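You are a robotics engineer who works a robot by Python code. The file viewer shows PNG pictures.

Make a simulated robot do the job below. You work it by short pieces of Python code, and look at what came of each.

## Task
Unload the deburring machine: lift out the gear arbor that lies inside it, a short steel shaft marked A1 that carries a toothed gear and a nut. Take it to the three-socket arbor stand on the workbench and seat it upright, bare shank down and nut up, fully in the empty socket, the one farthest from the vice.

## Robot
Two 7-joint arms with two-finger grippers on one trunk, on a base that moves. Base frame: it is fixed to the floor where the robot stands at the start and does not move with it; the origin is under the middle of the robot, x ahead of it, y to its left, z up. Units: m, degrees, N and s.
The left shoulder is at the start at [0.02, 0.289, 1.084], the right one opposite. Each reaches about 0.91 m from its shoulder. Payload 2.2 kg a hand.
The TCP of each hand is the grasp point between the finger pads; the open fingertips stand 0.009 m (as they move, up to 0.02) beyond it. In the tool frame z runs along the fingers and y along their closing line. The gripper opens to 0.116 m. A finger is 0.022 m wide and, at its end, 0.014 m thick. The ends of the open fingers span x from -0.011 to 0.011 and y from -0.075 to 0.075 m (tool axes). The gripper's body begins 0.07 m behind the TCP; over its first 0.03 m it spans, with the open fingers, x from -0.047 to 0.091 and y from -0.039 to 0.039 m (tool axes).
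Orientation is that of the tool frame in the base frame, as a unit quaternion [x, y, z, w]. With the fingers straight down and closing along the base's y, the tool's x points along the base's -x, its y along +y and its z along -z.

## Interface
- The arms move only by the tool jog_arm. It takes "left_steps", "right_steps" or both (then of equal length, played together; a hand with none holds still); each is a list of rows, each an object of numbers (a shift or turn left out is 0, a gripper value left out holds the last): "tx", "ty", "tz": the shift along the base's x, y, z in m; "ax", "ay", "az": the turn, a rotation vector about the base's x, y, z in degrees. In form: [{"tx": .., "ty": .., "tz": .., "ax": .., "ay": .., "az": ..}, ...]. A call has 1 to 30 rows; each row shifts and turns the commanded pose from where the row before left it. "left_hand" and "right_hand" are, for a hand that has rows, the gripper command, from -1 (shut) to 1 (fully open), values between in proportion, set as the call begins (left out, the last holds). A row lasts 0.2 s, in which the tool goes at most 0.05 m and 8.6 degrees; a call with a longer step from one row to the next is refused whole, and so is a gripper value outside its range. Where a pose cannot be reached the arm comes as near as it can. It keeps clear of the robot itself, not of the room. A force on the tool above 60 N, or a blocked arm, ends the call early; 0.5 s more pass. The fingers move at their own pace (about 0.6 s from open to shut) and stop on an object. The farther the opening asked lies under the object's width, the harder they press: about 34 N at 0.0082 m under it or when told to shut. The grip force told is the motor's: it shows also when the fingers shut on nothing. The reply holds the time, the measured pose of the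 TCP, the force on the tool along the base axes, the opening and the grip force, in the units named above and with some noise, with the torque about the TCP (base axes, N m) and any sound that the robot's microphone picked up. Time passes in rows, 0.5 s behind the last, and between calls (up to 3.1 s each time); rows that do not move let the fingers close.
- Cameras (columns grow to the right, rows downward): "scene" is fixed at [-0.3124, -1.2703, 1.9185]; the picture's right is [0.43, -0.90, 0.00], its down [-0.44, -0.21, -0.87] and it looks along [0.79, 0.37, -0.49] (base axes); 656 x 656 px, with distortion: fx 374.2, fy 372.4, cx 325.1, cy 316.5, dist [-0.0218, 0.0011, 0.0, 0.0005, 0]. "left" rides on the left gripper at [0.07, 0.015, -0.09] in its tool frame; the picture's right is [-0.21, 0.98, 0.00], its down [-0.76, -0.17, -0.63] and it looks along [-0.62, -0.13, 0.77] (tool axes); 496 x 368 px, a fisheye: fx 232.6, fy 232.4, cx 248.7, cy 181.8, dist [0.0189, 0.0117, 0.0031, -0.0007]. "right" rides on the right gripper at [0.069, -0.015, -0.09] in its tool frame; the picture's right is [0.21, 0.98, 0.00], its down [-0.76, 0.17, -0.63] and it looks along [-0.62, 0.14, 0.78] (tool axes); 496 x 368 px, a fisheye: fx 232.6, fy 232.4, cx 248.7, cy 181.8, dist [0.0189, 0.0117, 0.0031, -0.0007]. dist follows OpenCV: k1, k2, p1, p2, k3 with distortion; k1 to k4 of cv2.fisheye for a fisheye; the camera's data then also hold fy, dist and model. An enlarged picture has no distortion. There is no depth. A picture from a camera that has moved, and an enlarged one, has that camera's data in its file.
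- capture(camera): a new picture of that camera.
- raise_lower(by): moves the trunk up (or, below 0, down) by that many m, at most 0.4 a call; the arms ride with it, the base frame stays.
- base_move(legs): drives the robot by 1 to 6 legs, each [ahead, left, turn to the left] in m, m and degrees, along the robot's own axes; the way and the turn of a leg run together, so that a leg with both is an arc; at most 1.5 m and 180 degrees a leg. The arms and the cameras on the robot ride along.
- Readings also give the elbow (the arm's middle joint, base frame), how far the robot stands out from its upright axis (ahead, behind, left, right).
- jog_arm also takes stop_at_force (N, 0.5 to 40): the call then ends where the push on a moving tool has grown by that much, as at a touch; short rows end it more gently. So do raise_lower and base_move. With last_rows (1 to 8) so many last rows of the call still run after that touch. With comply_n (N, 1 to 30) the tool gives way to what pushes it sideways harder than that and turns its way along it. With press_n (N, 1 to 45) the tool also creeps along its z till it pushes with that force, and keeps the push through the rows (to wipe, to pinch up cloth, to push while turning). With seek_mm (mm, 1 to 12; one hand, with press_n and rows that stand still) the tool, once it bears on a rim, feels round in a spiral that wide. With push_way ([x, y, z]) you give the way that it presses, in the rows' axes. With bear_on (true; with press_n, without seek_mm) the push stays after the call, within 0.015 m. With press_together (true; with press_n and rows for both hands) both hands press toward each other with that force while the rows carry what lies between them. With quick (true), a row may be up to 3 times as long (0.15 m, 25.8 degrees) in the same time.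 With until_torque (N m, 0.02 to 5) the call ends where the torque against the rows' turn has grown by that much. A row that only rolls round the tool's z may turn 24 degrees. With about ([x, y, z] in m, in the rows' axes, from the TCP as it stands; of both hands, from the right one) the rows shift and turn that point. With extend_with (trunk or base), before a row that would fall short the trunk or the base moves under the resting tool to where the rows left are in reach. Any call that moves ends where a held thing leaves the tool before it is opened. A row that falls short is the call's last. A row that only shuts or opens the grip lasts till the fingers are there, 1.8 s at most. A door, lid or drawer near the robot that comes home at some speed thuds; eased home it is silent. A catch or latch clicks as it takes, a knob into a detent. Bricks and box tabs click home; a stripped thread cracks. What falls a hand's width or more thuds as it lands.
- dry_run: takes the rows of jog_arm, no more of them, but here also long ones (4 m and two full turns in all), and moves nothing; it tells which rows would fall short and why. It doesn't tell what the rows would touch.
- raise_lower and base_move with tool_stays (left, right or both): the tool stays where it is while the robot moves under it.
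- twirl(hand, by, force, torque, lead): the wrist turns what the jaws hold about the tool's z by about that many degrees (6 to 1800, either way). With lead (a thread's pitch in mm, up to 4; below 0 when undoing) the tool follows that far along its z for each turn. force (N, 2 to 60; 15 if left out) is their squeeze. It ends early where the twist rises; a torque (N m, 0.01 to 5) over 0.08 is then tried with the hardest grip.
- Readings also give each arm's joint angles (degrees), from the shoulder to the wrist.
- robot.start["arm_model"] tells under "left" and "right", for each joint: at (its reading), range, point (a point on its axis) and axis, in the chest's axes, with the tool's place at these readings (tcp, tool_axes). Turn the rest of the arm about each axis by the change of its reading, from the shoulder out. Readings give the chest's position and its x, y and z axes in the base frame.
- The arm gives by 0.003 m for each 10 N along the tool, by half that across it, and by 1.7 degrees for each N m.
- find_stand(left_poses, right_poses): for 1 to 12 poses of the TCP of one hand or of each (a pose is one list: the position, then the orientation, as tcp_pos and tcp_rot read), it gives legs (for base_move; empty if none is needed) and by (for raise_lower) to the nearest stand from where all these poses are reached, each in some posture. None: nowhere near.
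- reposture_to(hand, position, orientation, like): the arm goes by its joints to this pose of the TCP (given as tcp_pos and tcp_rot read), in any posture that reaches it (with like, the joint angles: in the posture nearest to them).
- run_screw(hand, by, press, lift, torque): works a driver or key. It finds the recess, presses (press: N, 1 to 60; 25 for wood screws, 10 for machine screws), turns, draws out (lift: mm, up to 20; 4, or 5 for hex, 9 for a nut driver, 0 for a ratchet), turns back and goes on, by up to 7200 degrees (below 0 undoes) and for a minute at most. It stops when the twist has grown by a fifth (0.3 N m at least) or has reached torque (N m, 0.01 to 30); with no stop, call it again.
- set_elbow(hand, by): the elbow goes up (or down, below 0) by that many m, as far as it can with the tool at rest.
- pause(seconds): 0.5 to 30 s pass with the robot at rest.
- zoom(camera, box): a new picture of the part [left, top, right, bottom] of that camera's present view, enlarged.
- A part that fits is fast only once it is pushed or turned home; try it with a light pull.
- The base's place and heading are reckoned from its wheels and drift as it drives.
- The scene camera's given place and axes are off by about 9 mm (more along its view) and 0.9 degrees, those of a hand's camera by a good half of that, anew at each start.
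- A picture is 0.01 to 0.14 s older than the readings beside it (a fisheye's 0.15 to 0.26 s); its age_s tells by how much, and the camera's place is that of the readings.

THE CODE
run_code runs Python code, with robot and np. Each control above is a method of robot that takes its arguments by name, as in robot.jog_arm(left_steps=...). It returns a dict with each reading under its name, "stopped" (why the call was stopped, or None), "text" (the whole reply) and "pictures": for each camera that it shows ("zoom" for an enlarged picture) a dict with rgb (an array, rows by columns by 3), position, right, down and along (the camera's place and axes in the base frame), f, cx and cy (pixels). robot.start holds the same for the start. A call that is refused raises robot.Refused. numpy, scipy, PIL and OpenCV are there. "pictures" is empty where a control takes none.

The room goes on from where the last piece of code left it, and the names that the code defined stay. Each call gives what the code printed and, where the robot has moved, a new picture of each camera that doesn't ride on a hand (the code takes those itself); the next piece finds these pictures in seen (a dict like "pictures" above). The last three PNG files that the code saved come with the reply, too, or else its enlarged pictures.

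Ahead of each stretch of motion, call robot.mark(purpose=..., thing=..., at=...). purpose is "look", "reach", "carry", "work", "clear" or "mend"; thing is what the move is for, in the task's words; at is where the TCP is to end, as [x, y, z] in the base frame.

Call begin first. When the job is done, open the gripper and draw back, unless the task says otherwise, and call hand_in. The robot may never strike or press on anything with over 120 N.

Request:
begin()

```text
The code runs in /workdir/runs/start0.
t: 0.0
left_tcp_pos: [0.456, 0.2516, 1.3189]
left_tcp_rot: [0.001, 1.0, -0.001, -0.001]
left_ft_force: [0.6, -0.5, 0.4]
left_torque: [0.0, 0.01, 0.01]
left_grip_width: 0.1146
left_gripper_force: 0.1
left_joint angles: [147.9, 26.0, 66.9, 66.4, 135.3, 115.1, -140.0]
left_elbow: [0.2093, 0.4248, 1.3658]
right_tcp_pos: [0.4482, -0.1557, 1.2591]
right_tcp_rot: [0.0, 1.0, -0.001, 0.0]
right_ft_force: [0.9, 0.4, 1.2]
right_torque: [-0.04, 0.04, -0.02]
right_grip_width: 0.1144
right_gripper_force: 0.0
right_joint angles: [165.7, 3.4, 26.8, 77.3, -9.4, -91.1, 25.3]
right_elbow: [0.1377, -0.2954, 1.4281]
trunk travel left (down, up): [-0.227, 0.263]
robot x, y, heading: [0.0015, 0.0005, 0.1]
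stands out: [0.511, 0.274, 0.506, 0.365]
chest position: [0.0033, 0.0016, 1.0831]
chest axes: [[1.0, 0.0, -0.0034], [0.0, 1.0, -0.001], [0.0034, 0.001, 1.0]]
at 0 s; pictures: scene
```

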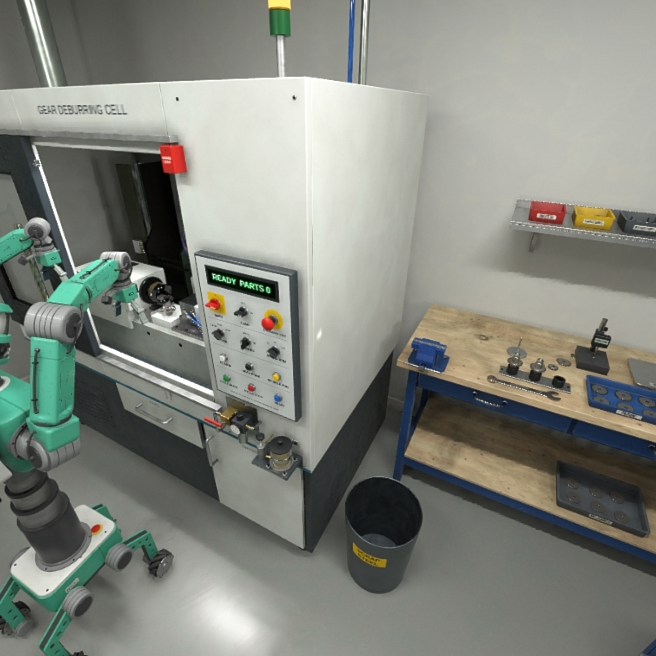

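```python
from PIL import Image
import json
def save(p,name,scale=1):
    im=Image.fromarray(np.asarray(p['rgb']).astype(np.uint8))
    if scale!=1: im=im.resize((int(im.width*scale),int(im.height*scale)),Image.LANCZOS)
    im.save(name)
print(robot.start.keys())
z1=robot.zoom(camera='scene',box=[110,250,220,360]); 
print(z1.keys()); print({k:v for k,v in z1['pictures']['zoom'].items() if k!='rgb'})
z2=robot.zoom(camera='scene',box=[470,310,590,430])
save(z1['pictures']['zoom'],'z1.png'); save(z2['pictures']['zoom'],'z2.png')
print(robot.start['arm_model'])
```

```text
dict_keys(['stopped', 'text', 't', 'left_tcp_pos', 'left_tcp_rot', 'left_ft_force', 'left_torque', 'left_grip_width', 'left_gripper_force', 'left_joint angles', 'left_elbow', 'right_tcp_pos', 'right_tcp_rot', 'right_ft_force', 'right_torque', 'right_grip_width', 'right_gripper_force', 'right_joint angles', 'right_elbow', 'trunk travel left (down, up)', 'robot x, y, heading', 'stands out', 'chest position', 'chest axes', 'pictures', 'arm_model'])
dict_keys(['stopped', 'text', '5.87 times; it has an f, cx and cy of its own', 'pictures'])
{'position': array([-0.3124, -1.2703,  1.9185]), 'right': array([ 0.4255, -0.9049,  0.    ]), 'down': array([-0.4422, -0.2079, -0.8725]), 'along': array([ 0.7896,  0.3713, -0.4886]), 'f': 2197.8, 'cx': 1274.5, 'cy': 396.6, 'age_s': 0.044}
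{'left': {'at': [147.87, 26.05, 66.93, 66.43, 135.27, 115.13, -139.96], 'range': [[-66.0, 170.0], [-23.0, 147.0], [-147.0, 147.0], [2.0, 144.0], [-164.0, 164.0], [-115.0, 115.0], [-172.0, 172.0]], 'point': [[0.0163, 0.2146, 0.0013], [0.0163, 0.2875, 0.0014], [0.0682, 0.3354, 0.0847], [0.2064, 0.4213, 0.2833], [0.2874, 0.3815, 0.3495], [0.4452, 0.2484, 0.4474], [0.4456, 0.2485, 0.3924]], 'axis': [[0.0, -1.0, -0.001], [-0.8486, -0.0005, 0.529], [-0.4753, -0.4384, -0.7628], [0.6898, 0.3526, -0.6324], [-0.6907, 0.5825, -0.4285], [0.6429, 0.7659, 0.0049], [-0.0064, -0.001, 1.0]], 'slides': [False, False, False, False, False, False, False], 'tcp': [0.4466, 0.2486, 0.2398], 'tool_axes': [[-1.0, -0.0005, -0.0064], [-0.0005, 1.0, 0.001], [0.0064, 0.001, -1.0]]}, 'right': {'at': [165.72, 3.35, 26.81, 77.32, -9.38, -91.15, 25.25], 'range': [[-66.0, 170.0], [-23.0, 147.0], [-147.0, 147.0], [2.0, 144.0], [-164.0, 164.0], [-115.0, 115.0], [-172.0, 172.0]], 'point': [[0.0163, -0.2167, 0.0009], [0.0163, -0.2896, 0.0008], [0.0428, -0.2961, 0.1065], [0.132, -0.2972, 0.3473], [0.2306, -0.2562, 0.3809], [0.4372, -0.1588, 0.3868], [0.4376, -0.1587, 0.3318]], 'axis': [[0.0, -1.0, -0.001], [0.9699, 0.0002, -0.2434], [0.243, -0.0594, 0.9682], [-0.4248, 0.8908, 0.1613], [0.9041, 0.4265, 0.026], [0.4266, -0.9044, 0.0016], [0.0061, 0.0011, -1.0]], 'slides': [False, False, False, False, False, False, False], 'tcp': [0.4385, -0.1585, 0.1792], 'tool_axes': [[-1.0, 0.0, -0.0061], [0.0, 1.0, 0.0011], [0.0061, 0.0011, -1.0]]}}
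at 0 s; pictures: z1.png, z2.png
```

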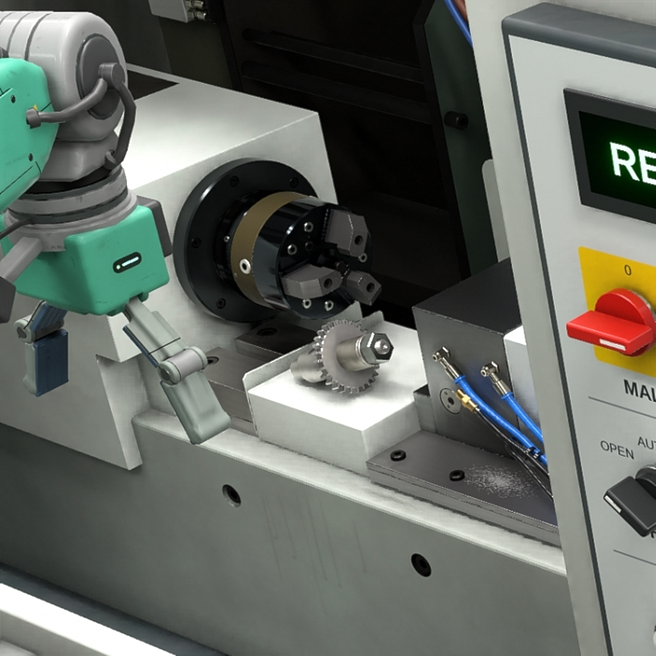

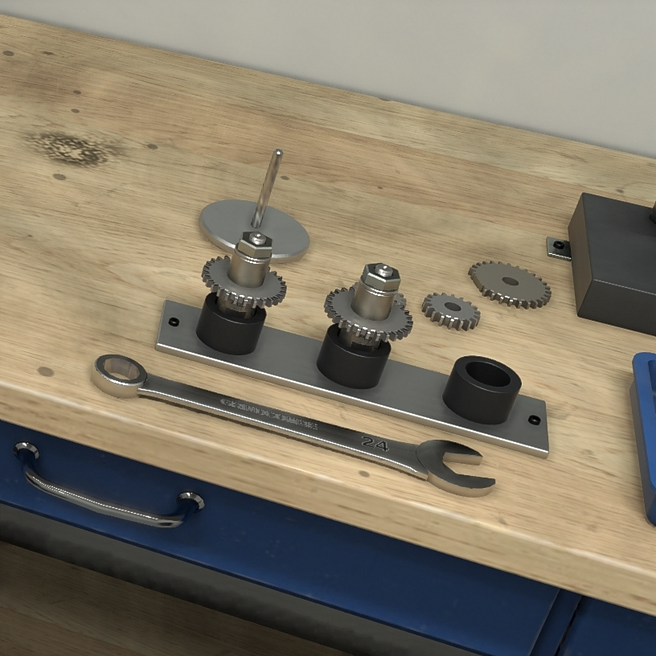

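```python
cl=robot.capture(camera='left')['pictures']['left']; cr=robot.capture(camera='right')['pictures']['right']
save(cl,'l.png',2); save(cr,'r.png',2)
print({k:v for k,v in cl.items() if k!='rgb'});print({k:v for k,v in cr.items() if k!='rgb'})
```

```text
{'position': array([0.3871, 0.2656, 1.4097]), 'right': array([ 0.2138,  0.9769, -0.001 ]), 'down': array([ 0.7577, -0.1652,  0.6314]), 'along': array([ 0.6166, -0.1357, -0.7755]), 'f': 232.6, 'cx': 248.7, 'cy': 181.8, 'fy': 232.4, 'dist': array([ 0.0189,  0.0117,  0.0031, -0.0007]), 'model': 'fisheye', 'age_s': 0.244}
{'position': array([ 0.378 , -0.17  ,  1.3494]), 'right': array([-2.153e-01,  9.766e-01, -6.000e-04]), 'down': array([0.7568, 0.1671, 0.6319]), 'along': array([ 0.6172,  0.1356, -0.775 ]), 'f': 232.6, 'cx': 248.7, 'cy': 181.8, 'fy': 232.4, 'dist': array([ 0.0189,  0.0117,  0.0031, -0.0007]), 'model': 'fisheye', 'age_s': 0.225}
at 0 s; pictures: l.png, r.png
```

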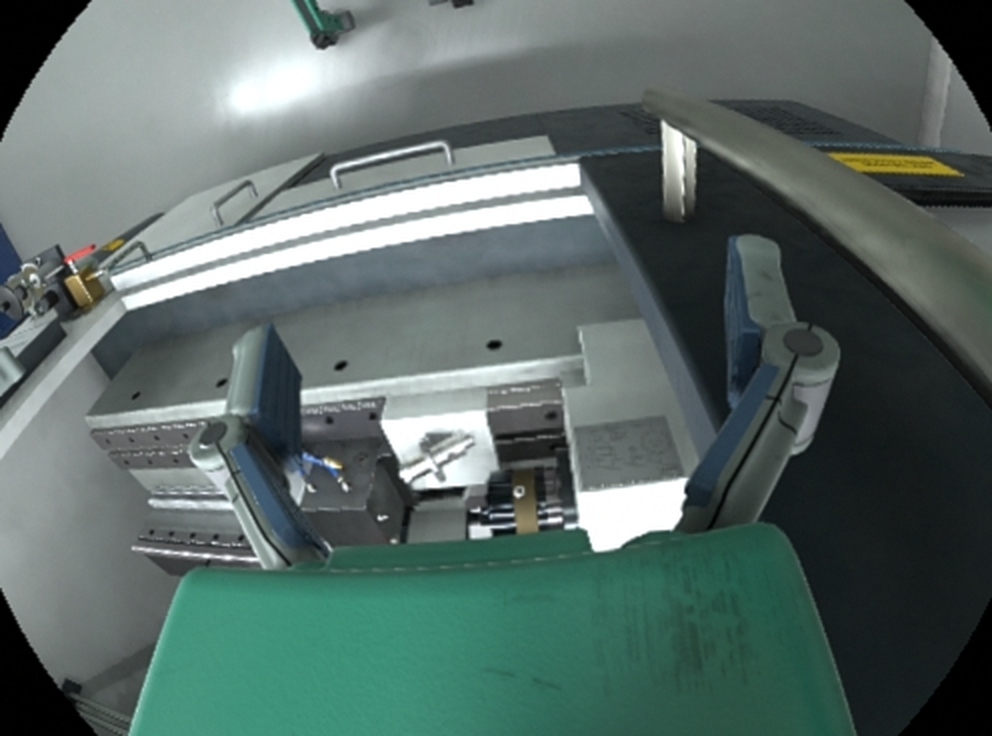

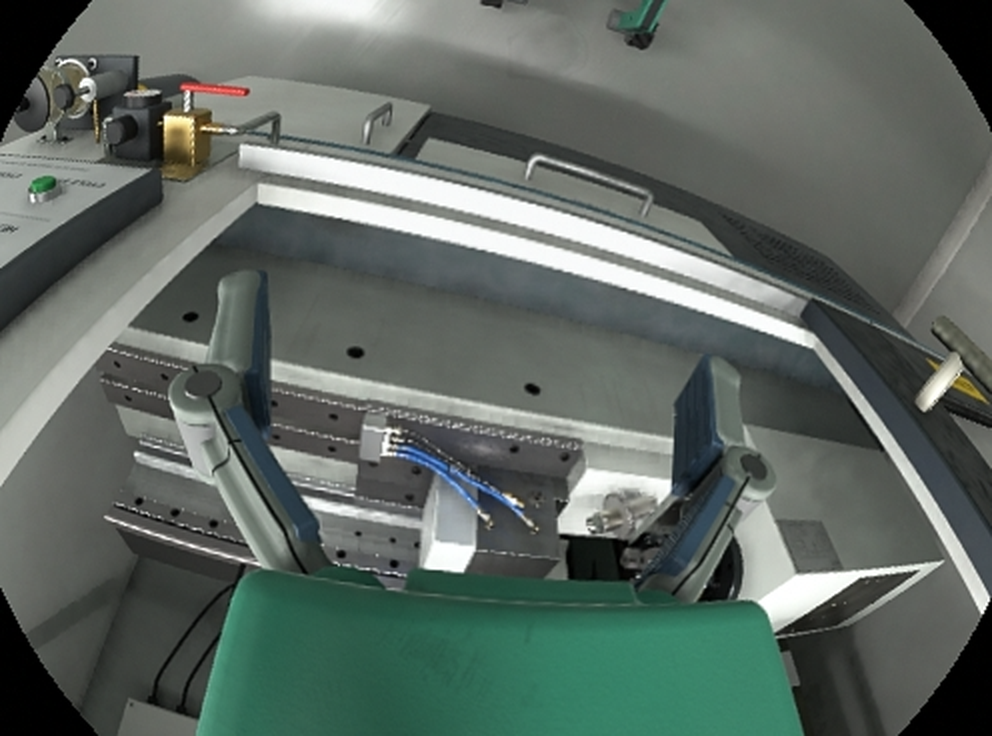

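```python
zl=robot.zoom(camera='left',box=[180,190,260,270])['pictures']['zoom']
zr=robot.zoom(camera='right',box=[270,215,350,295])['pictures']['zoom']
zs=robot.zoom(camera='scene',box=[140,283,194,337])['pictures']['zoom']
save(zl,'zl.png');save(zr,'zr.png');save(zs,'zs.png')
for z in (zl,zr,zs): print(z['rgb'].shape,{k:v for k,v in z.items() if k!='rgb'})
```

```text
(496, 496, 3) {'position': array([0.3871, 0.2656, 1.4097]), 'right': array([ 0.2138,  0.9769, -0.001 ]), 'down': array([ 0.7577, -0.1652,  0.6314]), 'along': array([ 0.6166, -0.1357, -0.7755]), 'f': 1325.5, 'cx': 425.1, 'cy': -46.8, 'age_s': 0.244}
(496, 496, 3) {'position': array([ 0.378 , -0.17  ,  1.3494]), 'right': array([-2.153e-01,  9.766e-01, -6.000e-04]), 'down': array([0.7568, 0.1671, 0.6319]), 'along': array([ 0.6172,  0.1356, -0.775 ]), 'f': 1183.3, 'cx': -105.0, 'cy': -170.7, 'age_s': 0.225}
(656, 656, 3) {'position': array([-0.3124, -1.2703,  1.9185]), 'right': array([ 0.4255, -0.9049,  0.    ]), 'down': array([-0.4422, -0.2079, -0.8725]), 'along': array([ 0.7896,  0.3713, -0.4886]), 'f': 4490.2, 'cx': 2234.7, 'cy': 406.4, 'age_s': 0.044}
at 0 s; pictures: zl.png, zr.png, zs.png
```

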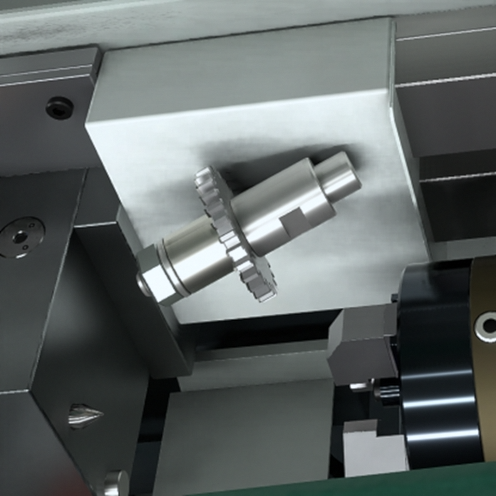

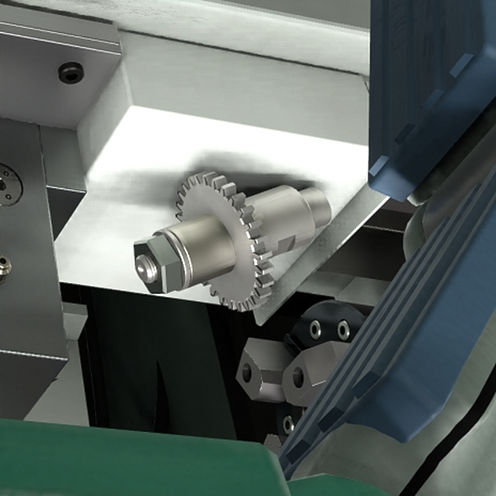

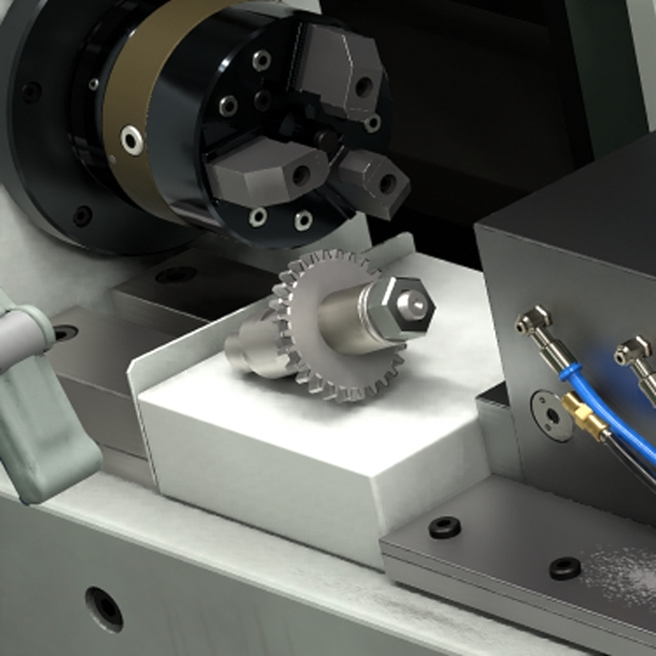

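```python
import cv2
def ray(p,u,v):
    f=p['f']; fy=p.get('fy',f)
    if p.get('model')=='fisheye':
        K=np.array([[f,0,p['cx']],[0,fy,p['cy']],[0,0,1]])
        x,y=cv2.fisheye.undistortPoints(np.array([[[u,v]]],float),K,np.array(p['dist'],float))[0,0]
    elif 'dist' in p:
        K=np.array([[f,0,p['cx']],[0,fy,p['cy']],[0,0,1]])
        x,y=cv2.undistortPoints(np.array([[[u,v]]],float),K,np.array(p['dist'],float))[0,0]
    else: x,y=(u-p['cx'])/f,(v-p['cy'])/fy
    d=np.array(p['right'])*x+np.array(p['down'])*y+np.array(p['along'])
    return np.array(p['position']),d/np.linalg.norm(d)
def tri(*obs):
    A=np.zeros((3,3));b=np.zeros(3);R=[ray(*o) for o in obs]
    for o,d in R:
        M=np.eye(3)-np.outer(d,d);A+=M;b+=M@o
    X=np.linalg.solve(A,b)
    return X.round(4),[round(float(np.linalg.norm(np.cross(X-o,d))),4) for o,d in R]
def proj(p,X):
    d=np.array(X)-p['position'];c=np.array([d@p['right'],d@p['down'],d@p['along']])
    f=p['f']; fy=p.get('fy',f)
    x,y=c[0]/c[2],c[1]/c[2]
    if p.get('model')=='fisheye':
        r=np.hypot(x,y);t=np.arctan(r);k=p['dist'];td=t*(1+k[0]*t**2+k[1]*t**4+k[2]*t**6+k[3]*t**8);x,y=x*td/r,y*td/r
    elif 'dist' in p:
        k=p['dist'];r2=x*x+y*y;s=1+k[0]*r2+k[1]*r2*r2;x,y=x*s+2*k[2]*x*y+k[3]*(r2+2*x*x),y*s+k[2]*(r2+2*y*y)+2*k[3]*x*y
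    return np.array([p['cx']+f*x,p['cy']+fy*y])
def onz(p,u,v,z):
    o,d=ray(p,u,v);return (o+d*(z-o[2])/d[2]).round(4)
for n,o in dict(tip=[(zl,142,283),(zr,145,270),(zs,418,304)],corner=[(zl,86,123),(zr,132,105),(zs,375,476)],
  screw=[(zl,60,107),(zr,70,73),(zs,444,524)], jaw=[(zr,299,377),(zs,302,177)],jaw2=[(zr,246,372),(zs,388,184)],
  shank=[(zl,353,171),(zr,323,204)],cornerL=[(zl,390,88),(zs,139,396)]).items():
    print(n,tri(*o), tri(*o[:2]))
```

```text
tip (array([0.8094, 0.0478, 1.0746]), [0.0086, 0.0122, 0.01]) (array([0.8252, 0.0441, 1.0602]), [0.0055, 0.0055])
corner (array([0.7589, 0.0324, 1.0269]), [0.0086, 0.0131, 0.0096]) (array([0.7742, 0.0282, 1.0102]), [0.0059, 0.0059])
screw (array([0.7682, 0.011 , 1.0052]), [0.0097, 0.0142, 0.0099]) (array([0.7857, 0.0059, 0.9859]), [0.0066, 0.0066])
jaw (array([0.789 , 0.0814, 1.1341]), [0.0061, 0.0061]) (array([0.789 , 0.0814, 1.1341]), [0.0061, 0.0061])
jaw2 (array([0.8275, 0.0808, 1.1138]), [0.0061, 0.0061]) (array([0.8275, 0.0808, 1.1138]), [0.0061, 0.0061])
shank (array([0.8176, 0.1384, 1.0193]), [0.0045, 0.0045]) (array([0.8176, 0.1384, 1.0193]), [0.0045, 0.0045])
cornerL (array([0.7578, 0.1699, 1.0331]), [0.0046, 0.0046]) (array([0.7578, 0.1699, 1.0331]), [0.0046, 0.0046])
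at 0 s; pictures: none, as the robot has not moved
```

```python
wl=robot.zoom(camera='left',box=[140,160,300,320])['pictures']['zoom']
wr=robot.zoom(camera='right',box=[195,175,355,335])['pictures']['zoom']
ws=robot.zoom(camera='scene',box=[10,120,320,430])['pictures']['zoom']
save(wl,'zl.png',2);save(wr,'zr.png',2);save(ws,'zs.png',1.5)
```

```text
at 0 s; pictures: zl.png, zr.png, zs.png
```

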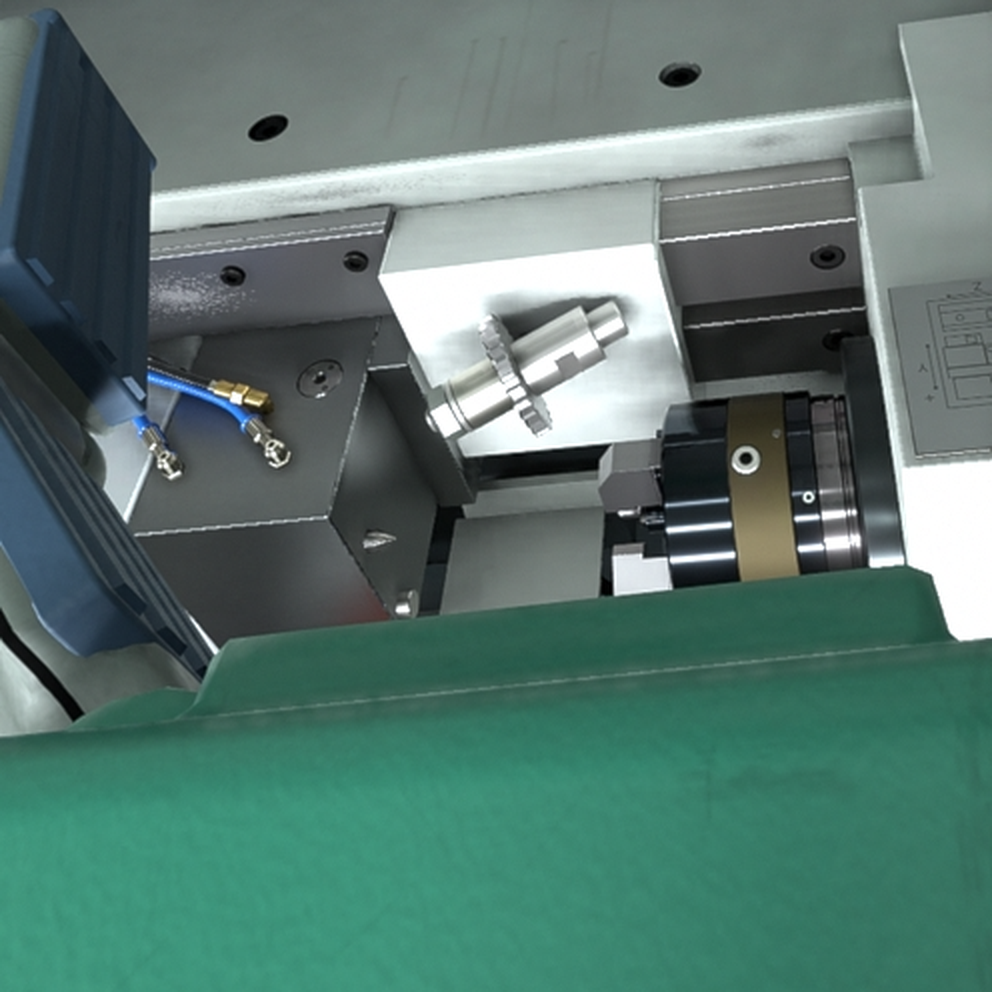

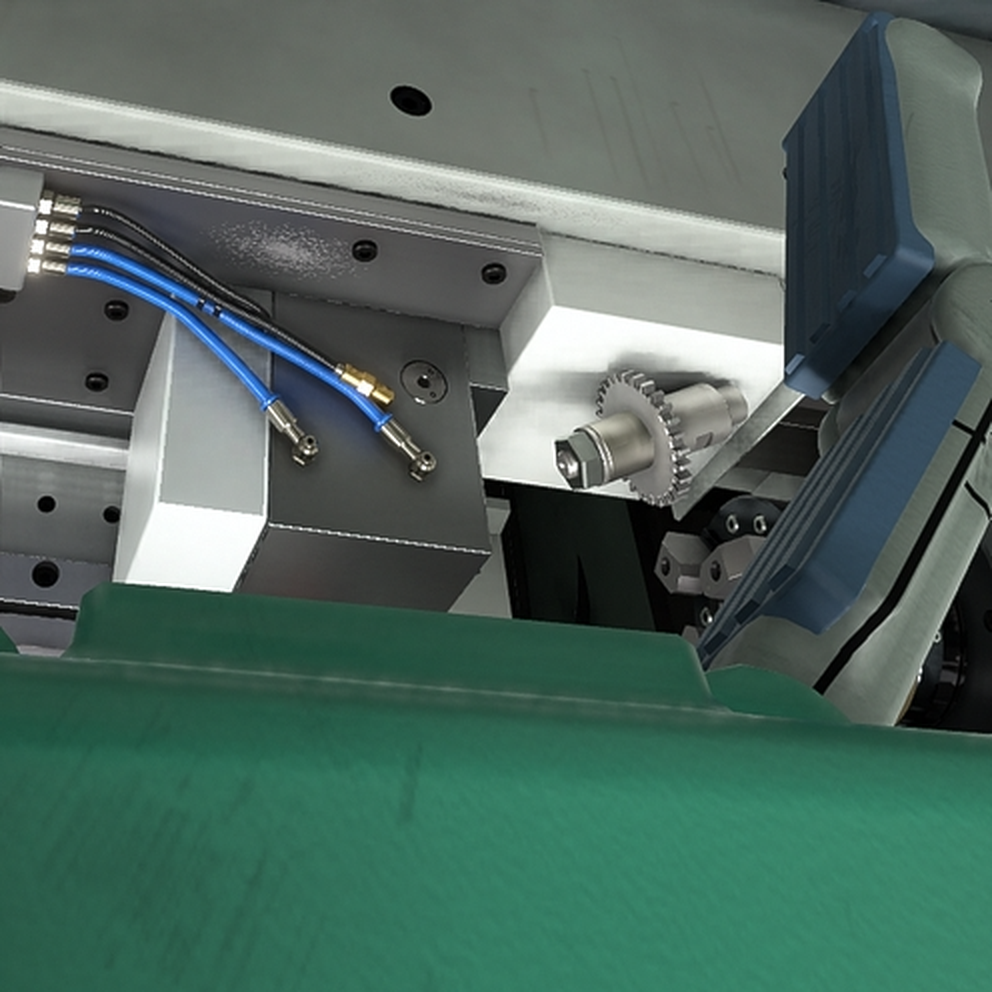

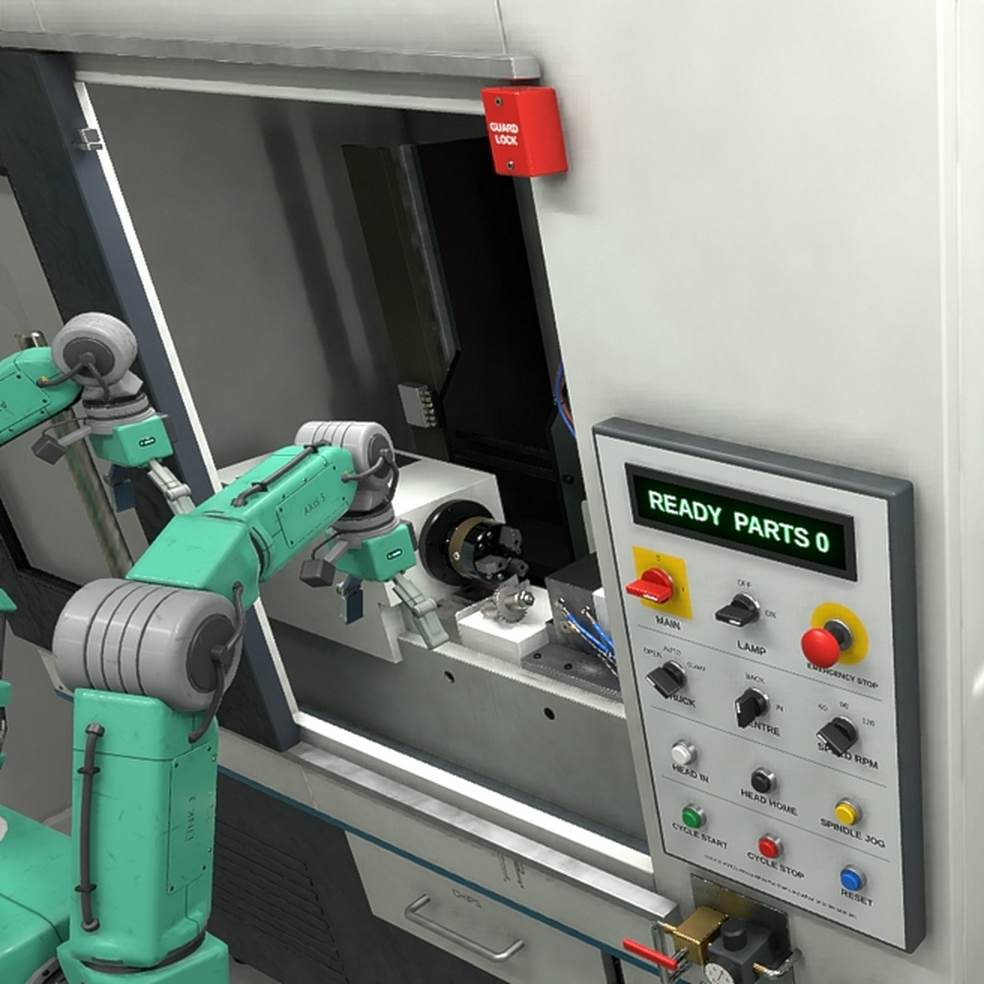

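```python
a1=robot.zoom(camera='left',box=[150,20,330,200])['pictures']['zoom']
a2=robot.zoom(camera='right',box=[245,40,425,220])['pictures']['zoom']
a3=robot.zoom(camera='scene',box=[85,325,245,485])['pictures']['zoom']
save(a1,'zl.png',2);save(a2,'zr.png',2);save(a3,'zs.png',1.5)
```

```text
at 0 s; pictures: zl.png, zr.png, zs.png
```

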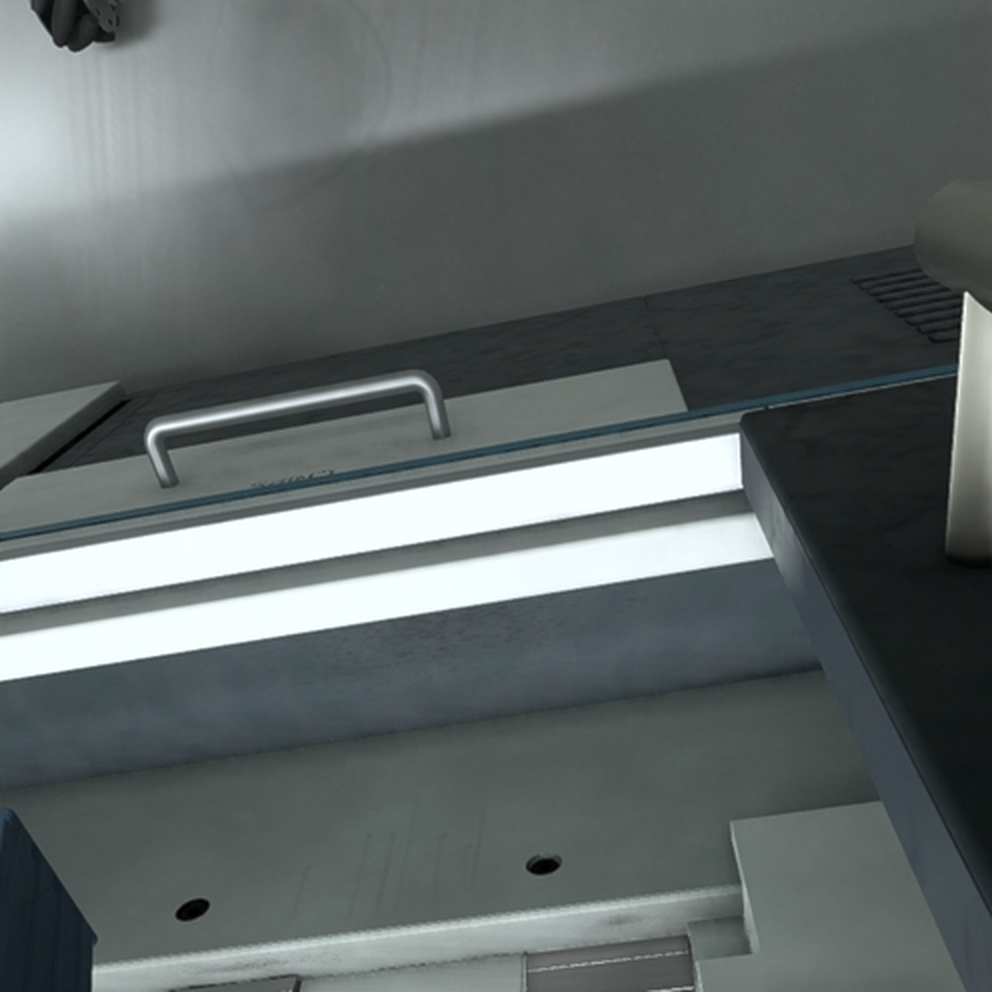

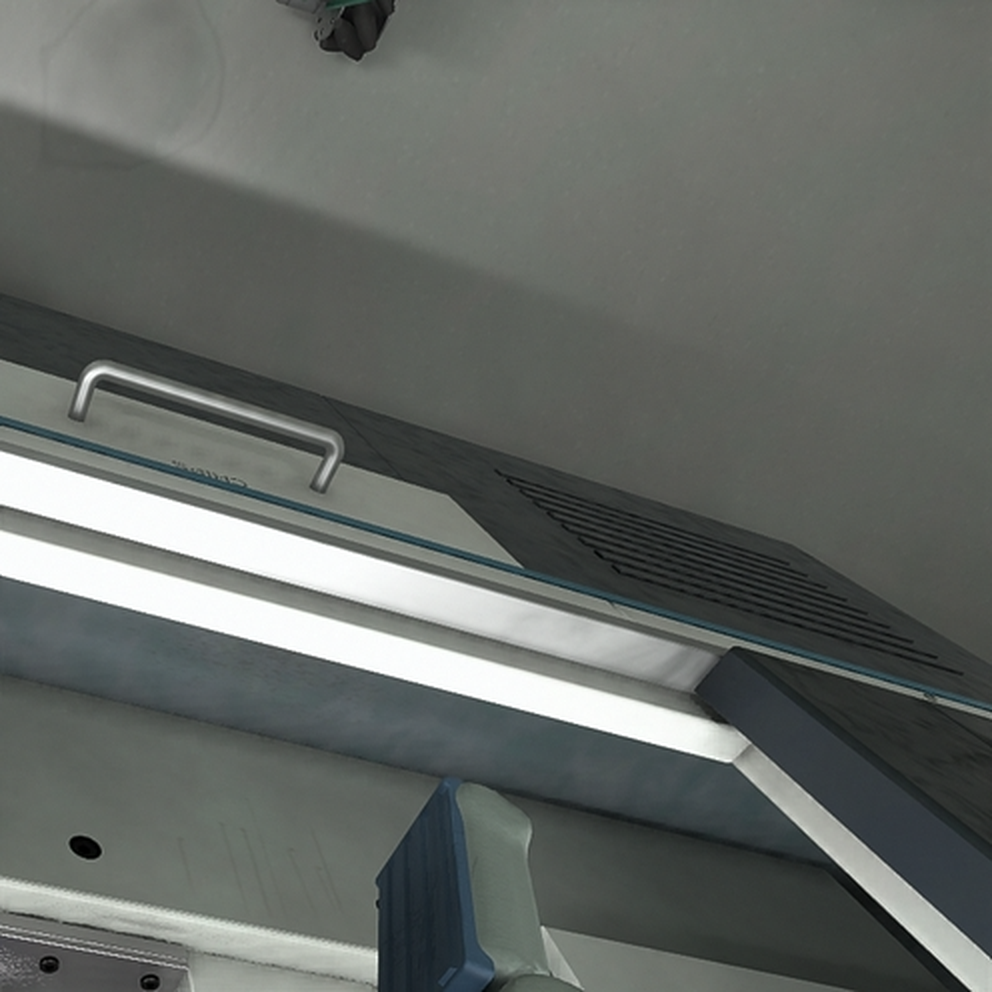

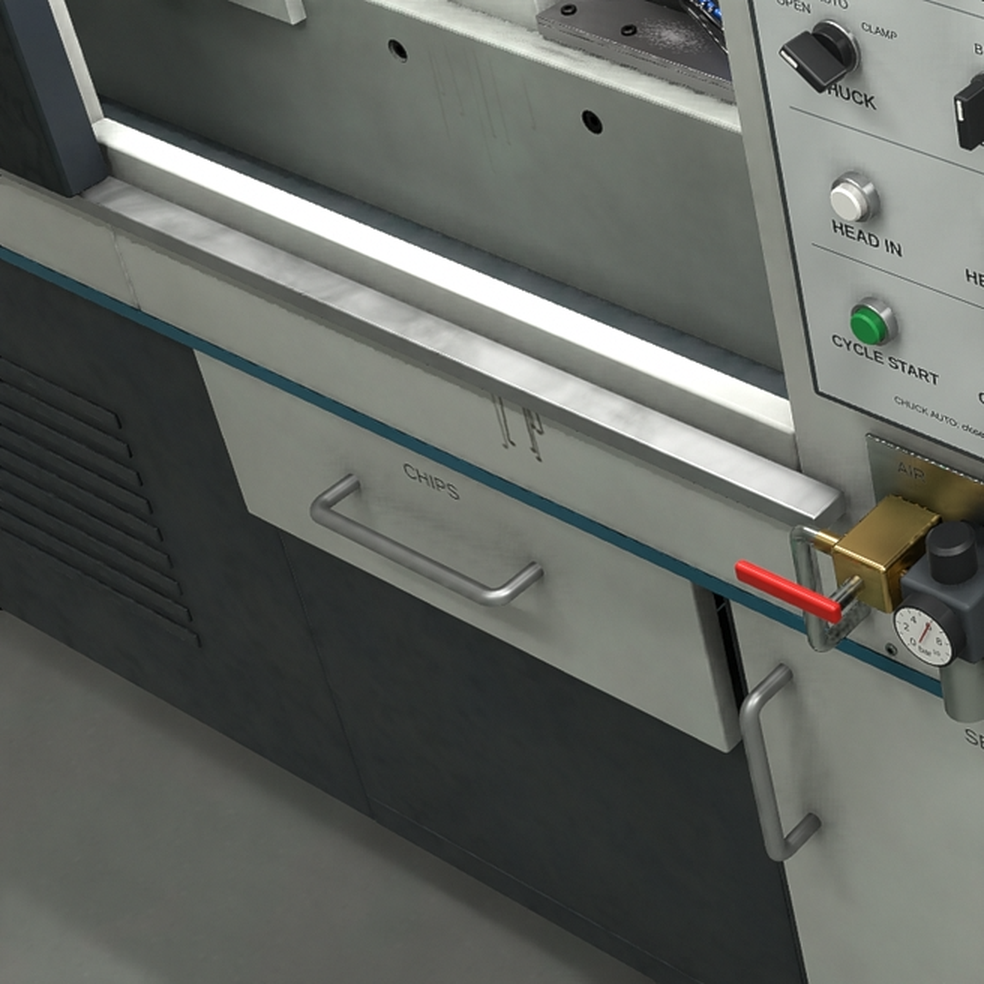

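```python
b1=robot.zoom(camera='scene',box=[100,275,160,335])['pictures']['zoom']
b2=robot.zoom(camera='scene',box=[25,235,85,295])['pictures']['zoom']
b3=robot.zoom(camera='scene',box=[330,280,656,606])['pictures']['zoom']
from PIL import ImageDraw
def draw(p,pts,name,scale=1,lines=[]):
    im=Image.fromarray(np.asarray(p['rgb']).astype(np.uint8))
    im=im.resize((int(im.width*scale),int(im.height*scale)),Image.LANCZOS);d=ImageDraw.Draw(im)
    for X in pts:
        u,v=(proj(p,X)+.5)*scale-.5; d.ellipse([u-2,v-2,u+2,v+2],outline='red')
    for L in lines:
        d.line([tuple((proj(p,X)+.5)*scale-.5) for X in L],fill='red')
    im.save(name)
S=robot.start
def fl(t): 
    t=np.array(t);return [[t+[x,s*y,-.009] for x,y in [(-.011,.058),(.011,.058),(.011,.075),(-.011,.075),(-.011,.058)]] for s in (1,-1)]
draw(b1,[],'zl.png',1,fl(S['right_tcp_pos']));draw(b2,[],'zr.png',1,fl(S['left_tcp_pos']));save(b3,'zs.png',1.5)
```

```text
at 0 s; pictures: zl.png, zr.png, zs.png
```

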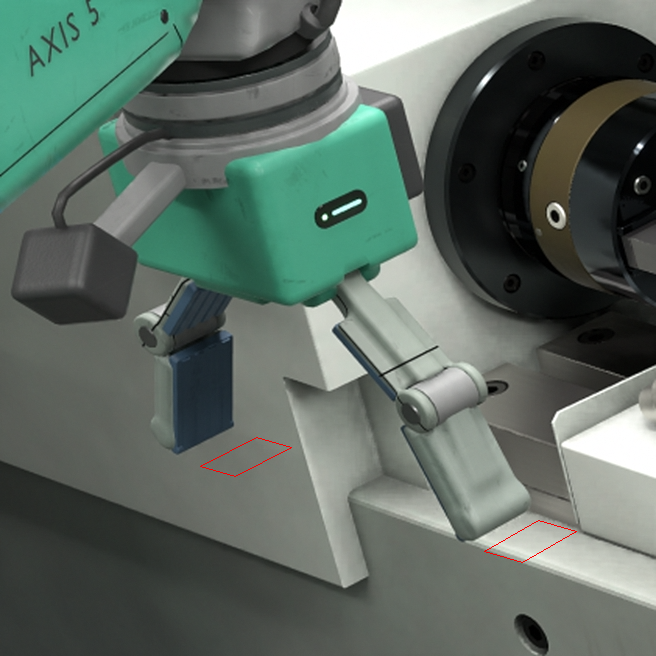

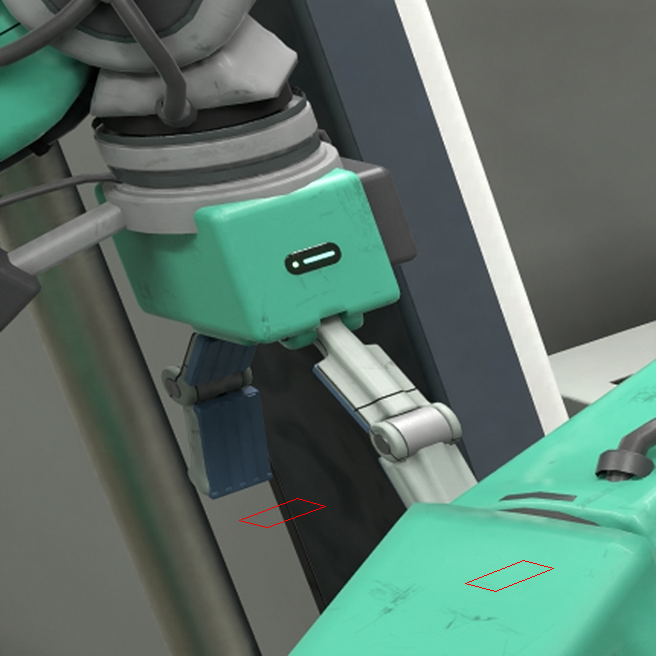

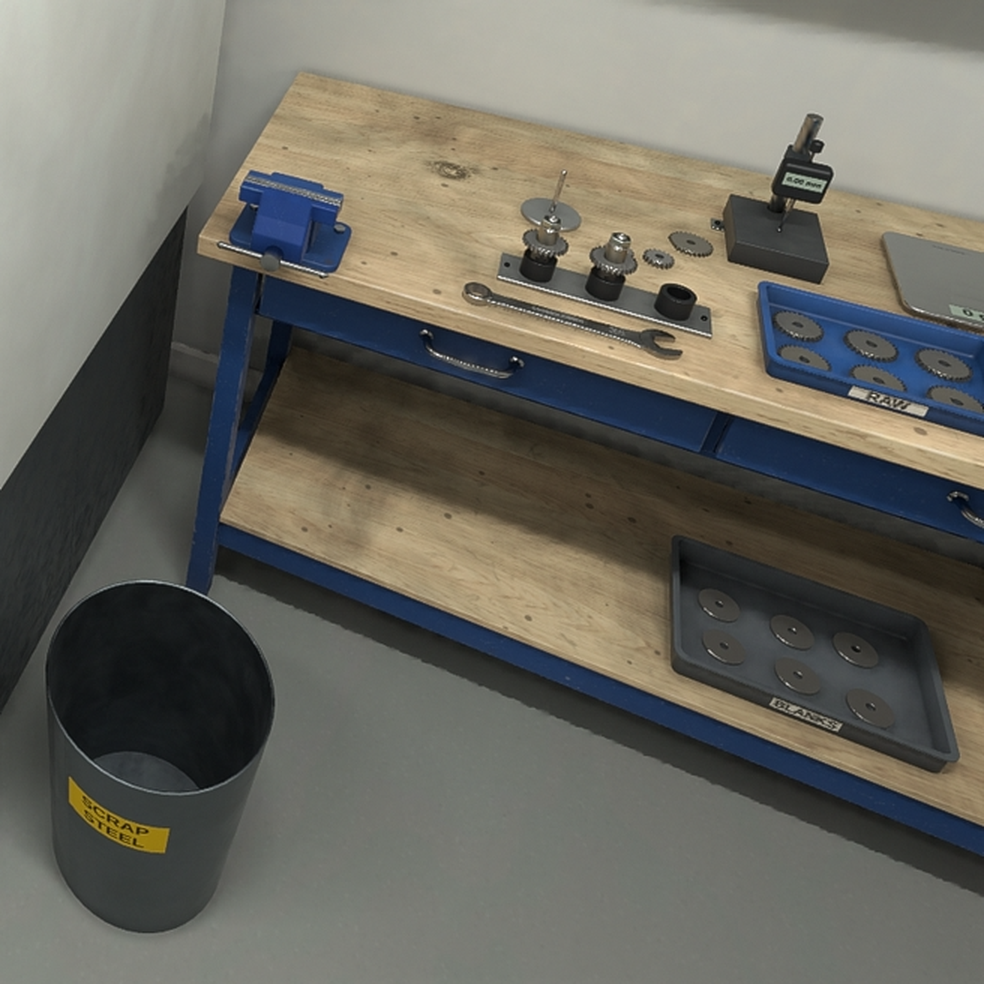

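```python
def two(ps,name,scale=1):
    im=Image.fromarray(np.hstack([np.asarray(p['rgb']).astype(np.uint8) for p in ps]))
    im.resize((int(im.width*scale),int(im.height*scale)),Image.LANCZOS).save(name)
fl1=robot.zoom(camera='left',box=[90,150,180,240])['pictures']['zoom']
fl2=robot.zoom(camera='left',box=[335,110,430,205])['pictures']['zoom']
fr1=robot.zoom(camera='right',box=[75,125,170,220])['pictures']['zoom']
fr2=robot.zoom(camera='right',box=[310,168,400,258])['pictures']['zoom']
two([fl1,fl2],'zl.png',1.5);two([fr1,fr2],'zr.png',1.5)
```

```text
at 0 s; pictures: zl.png, zr.png
```

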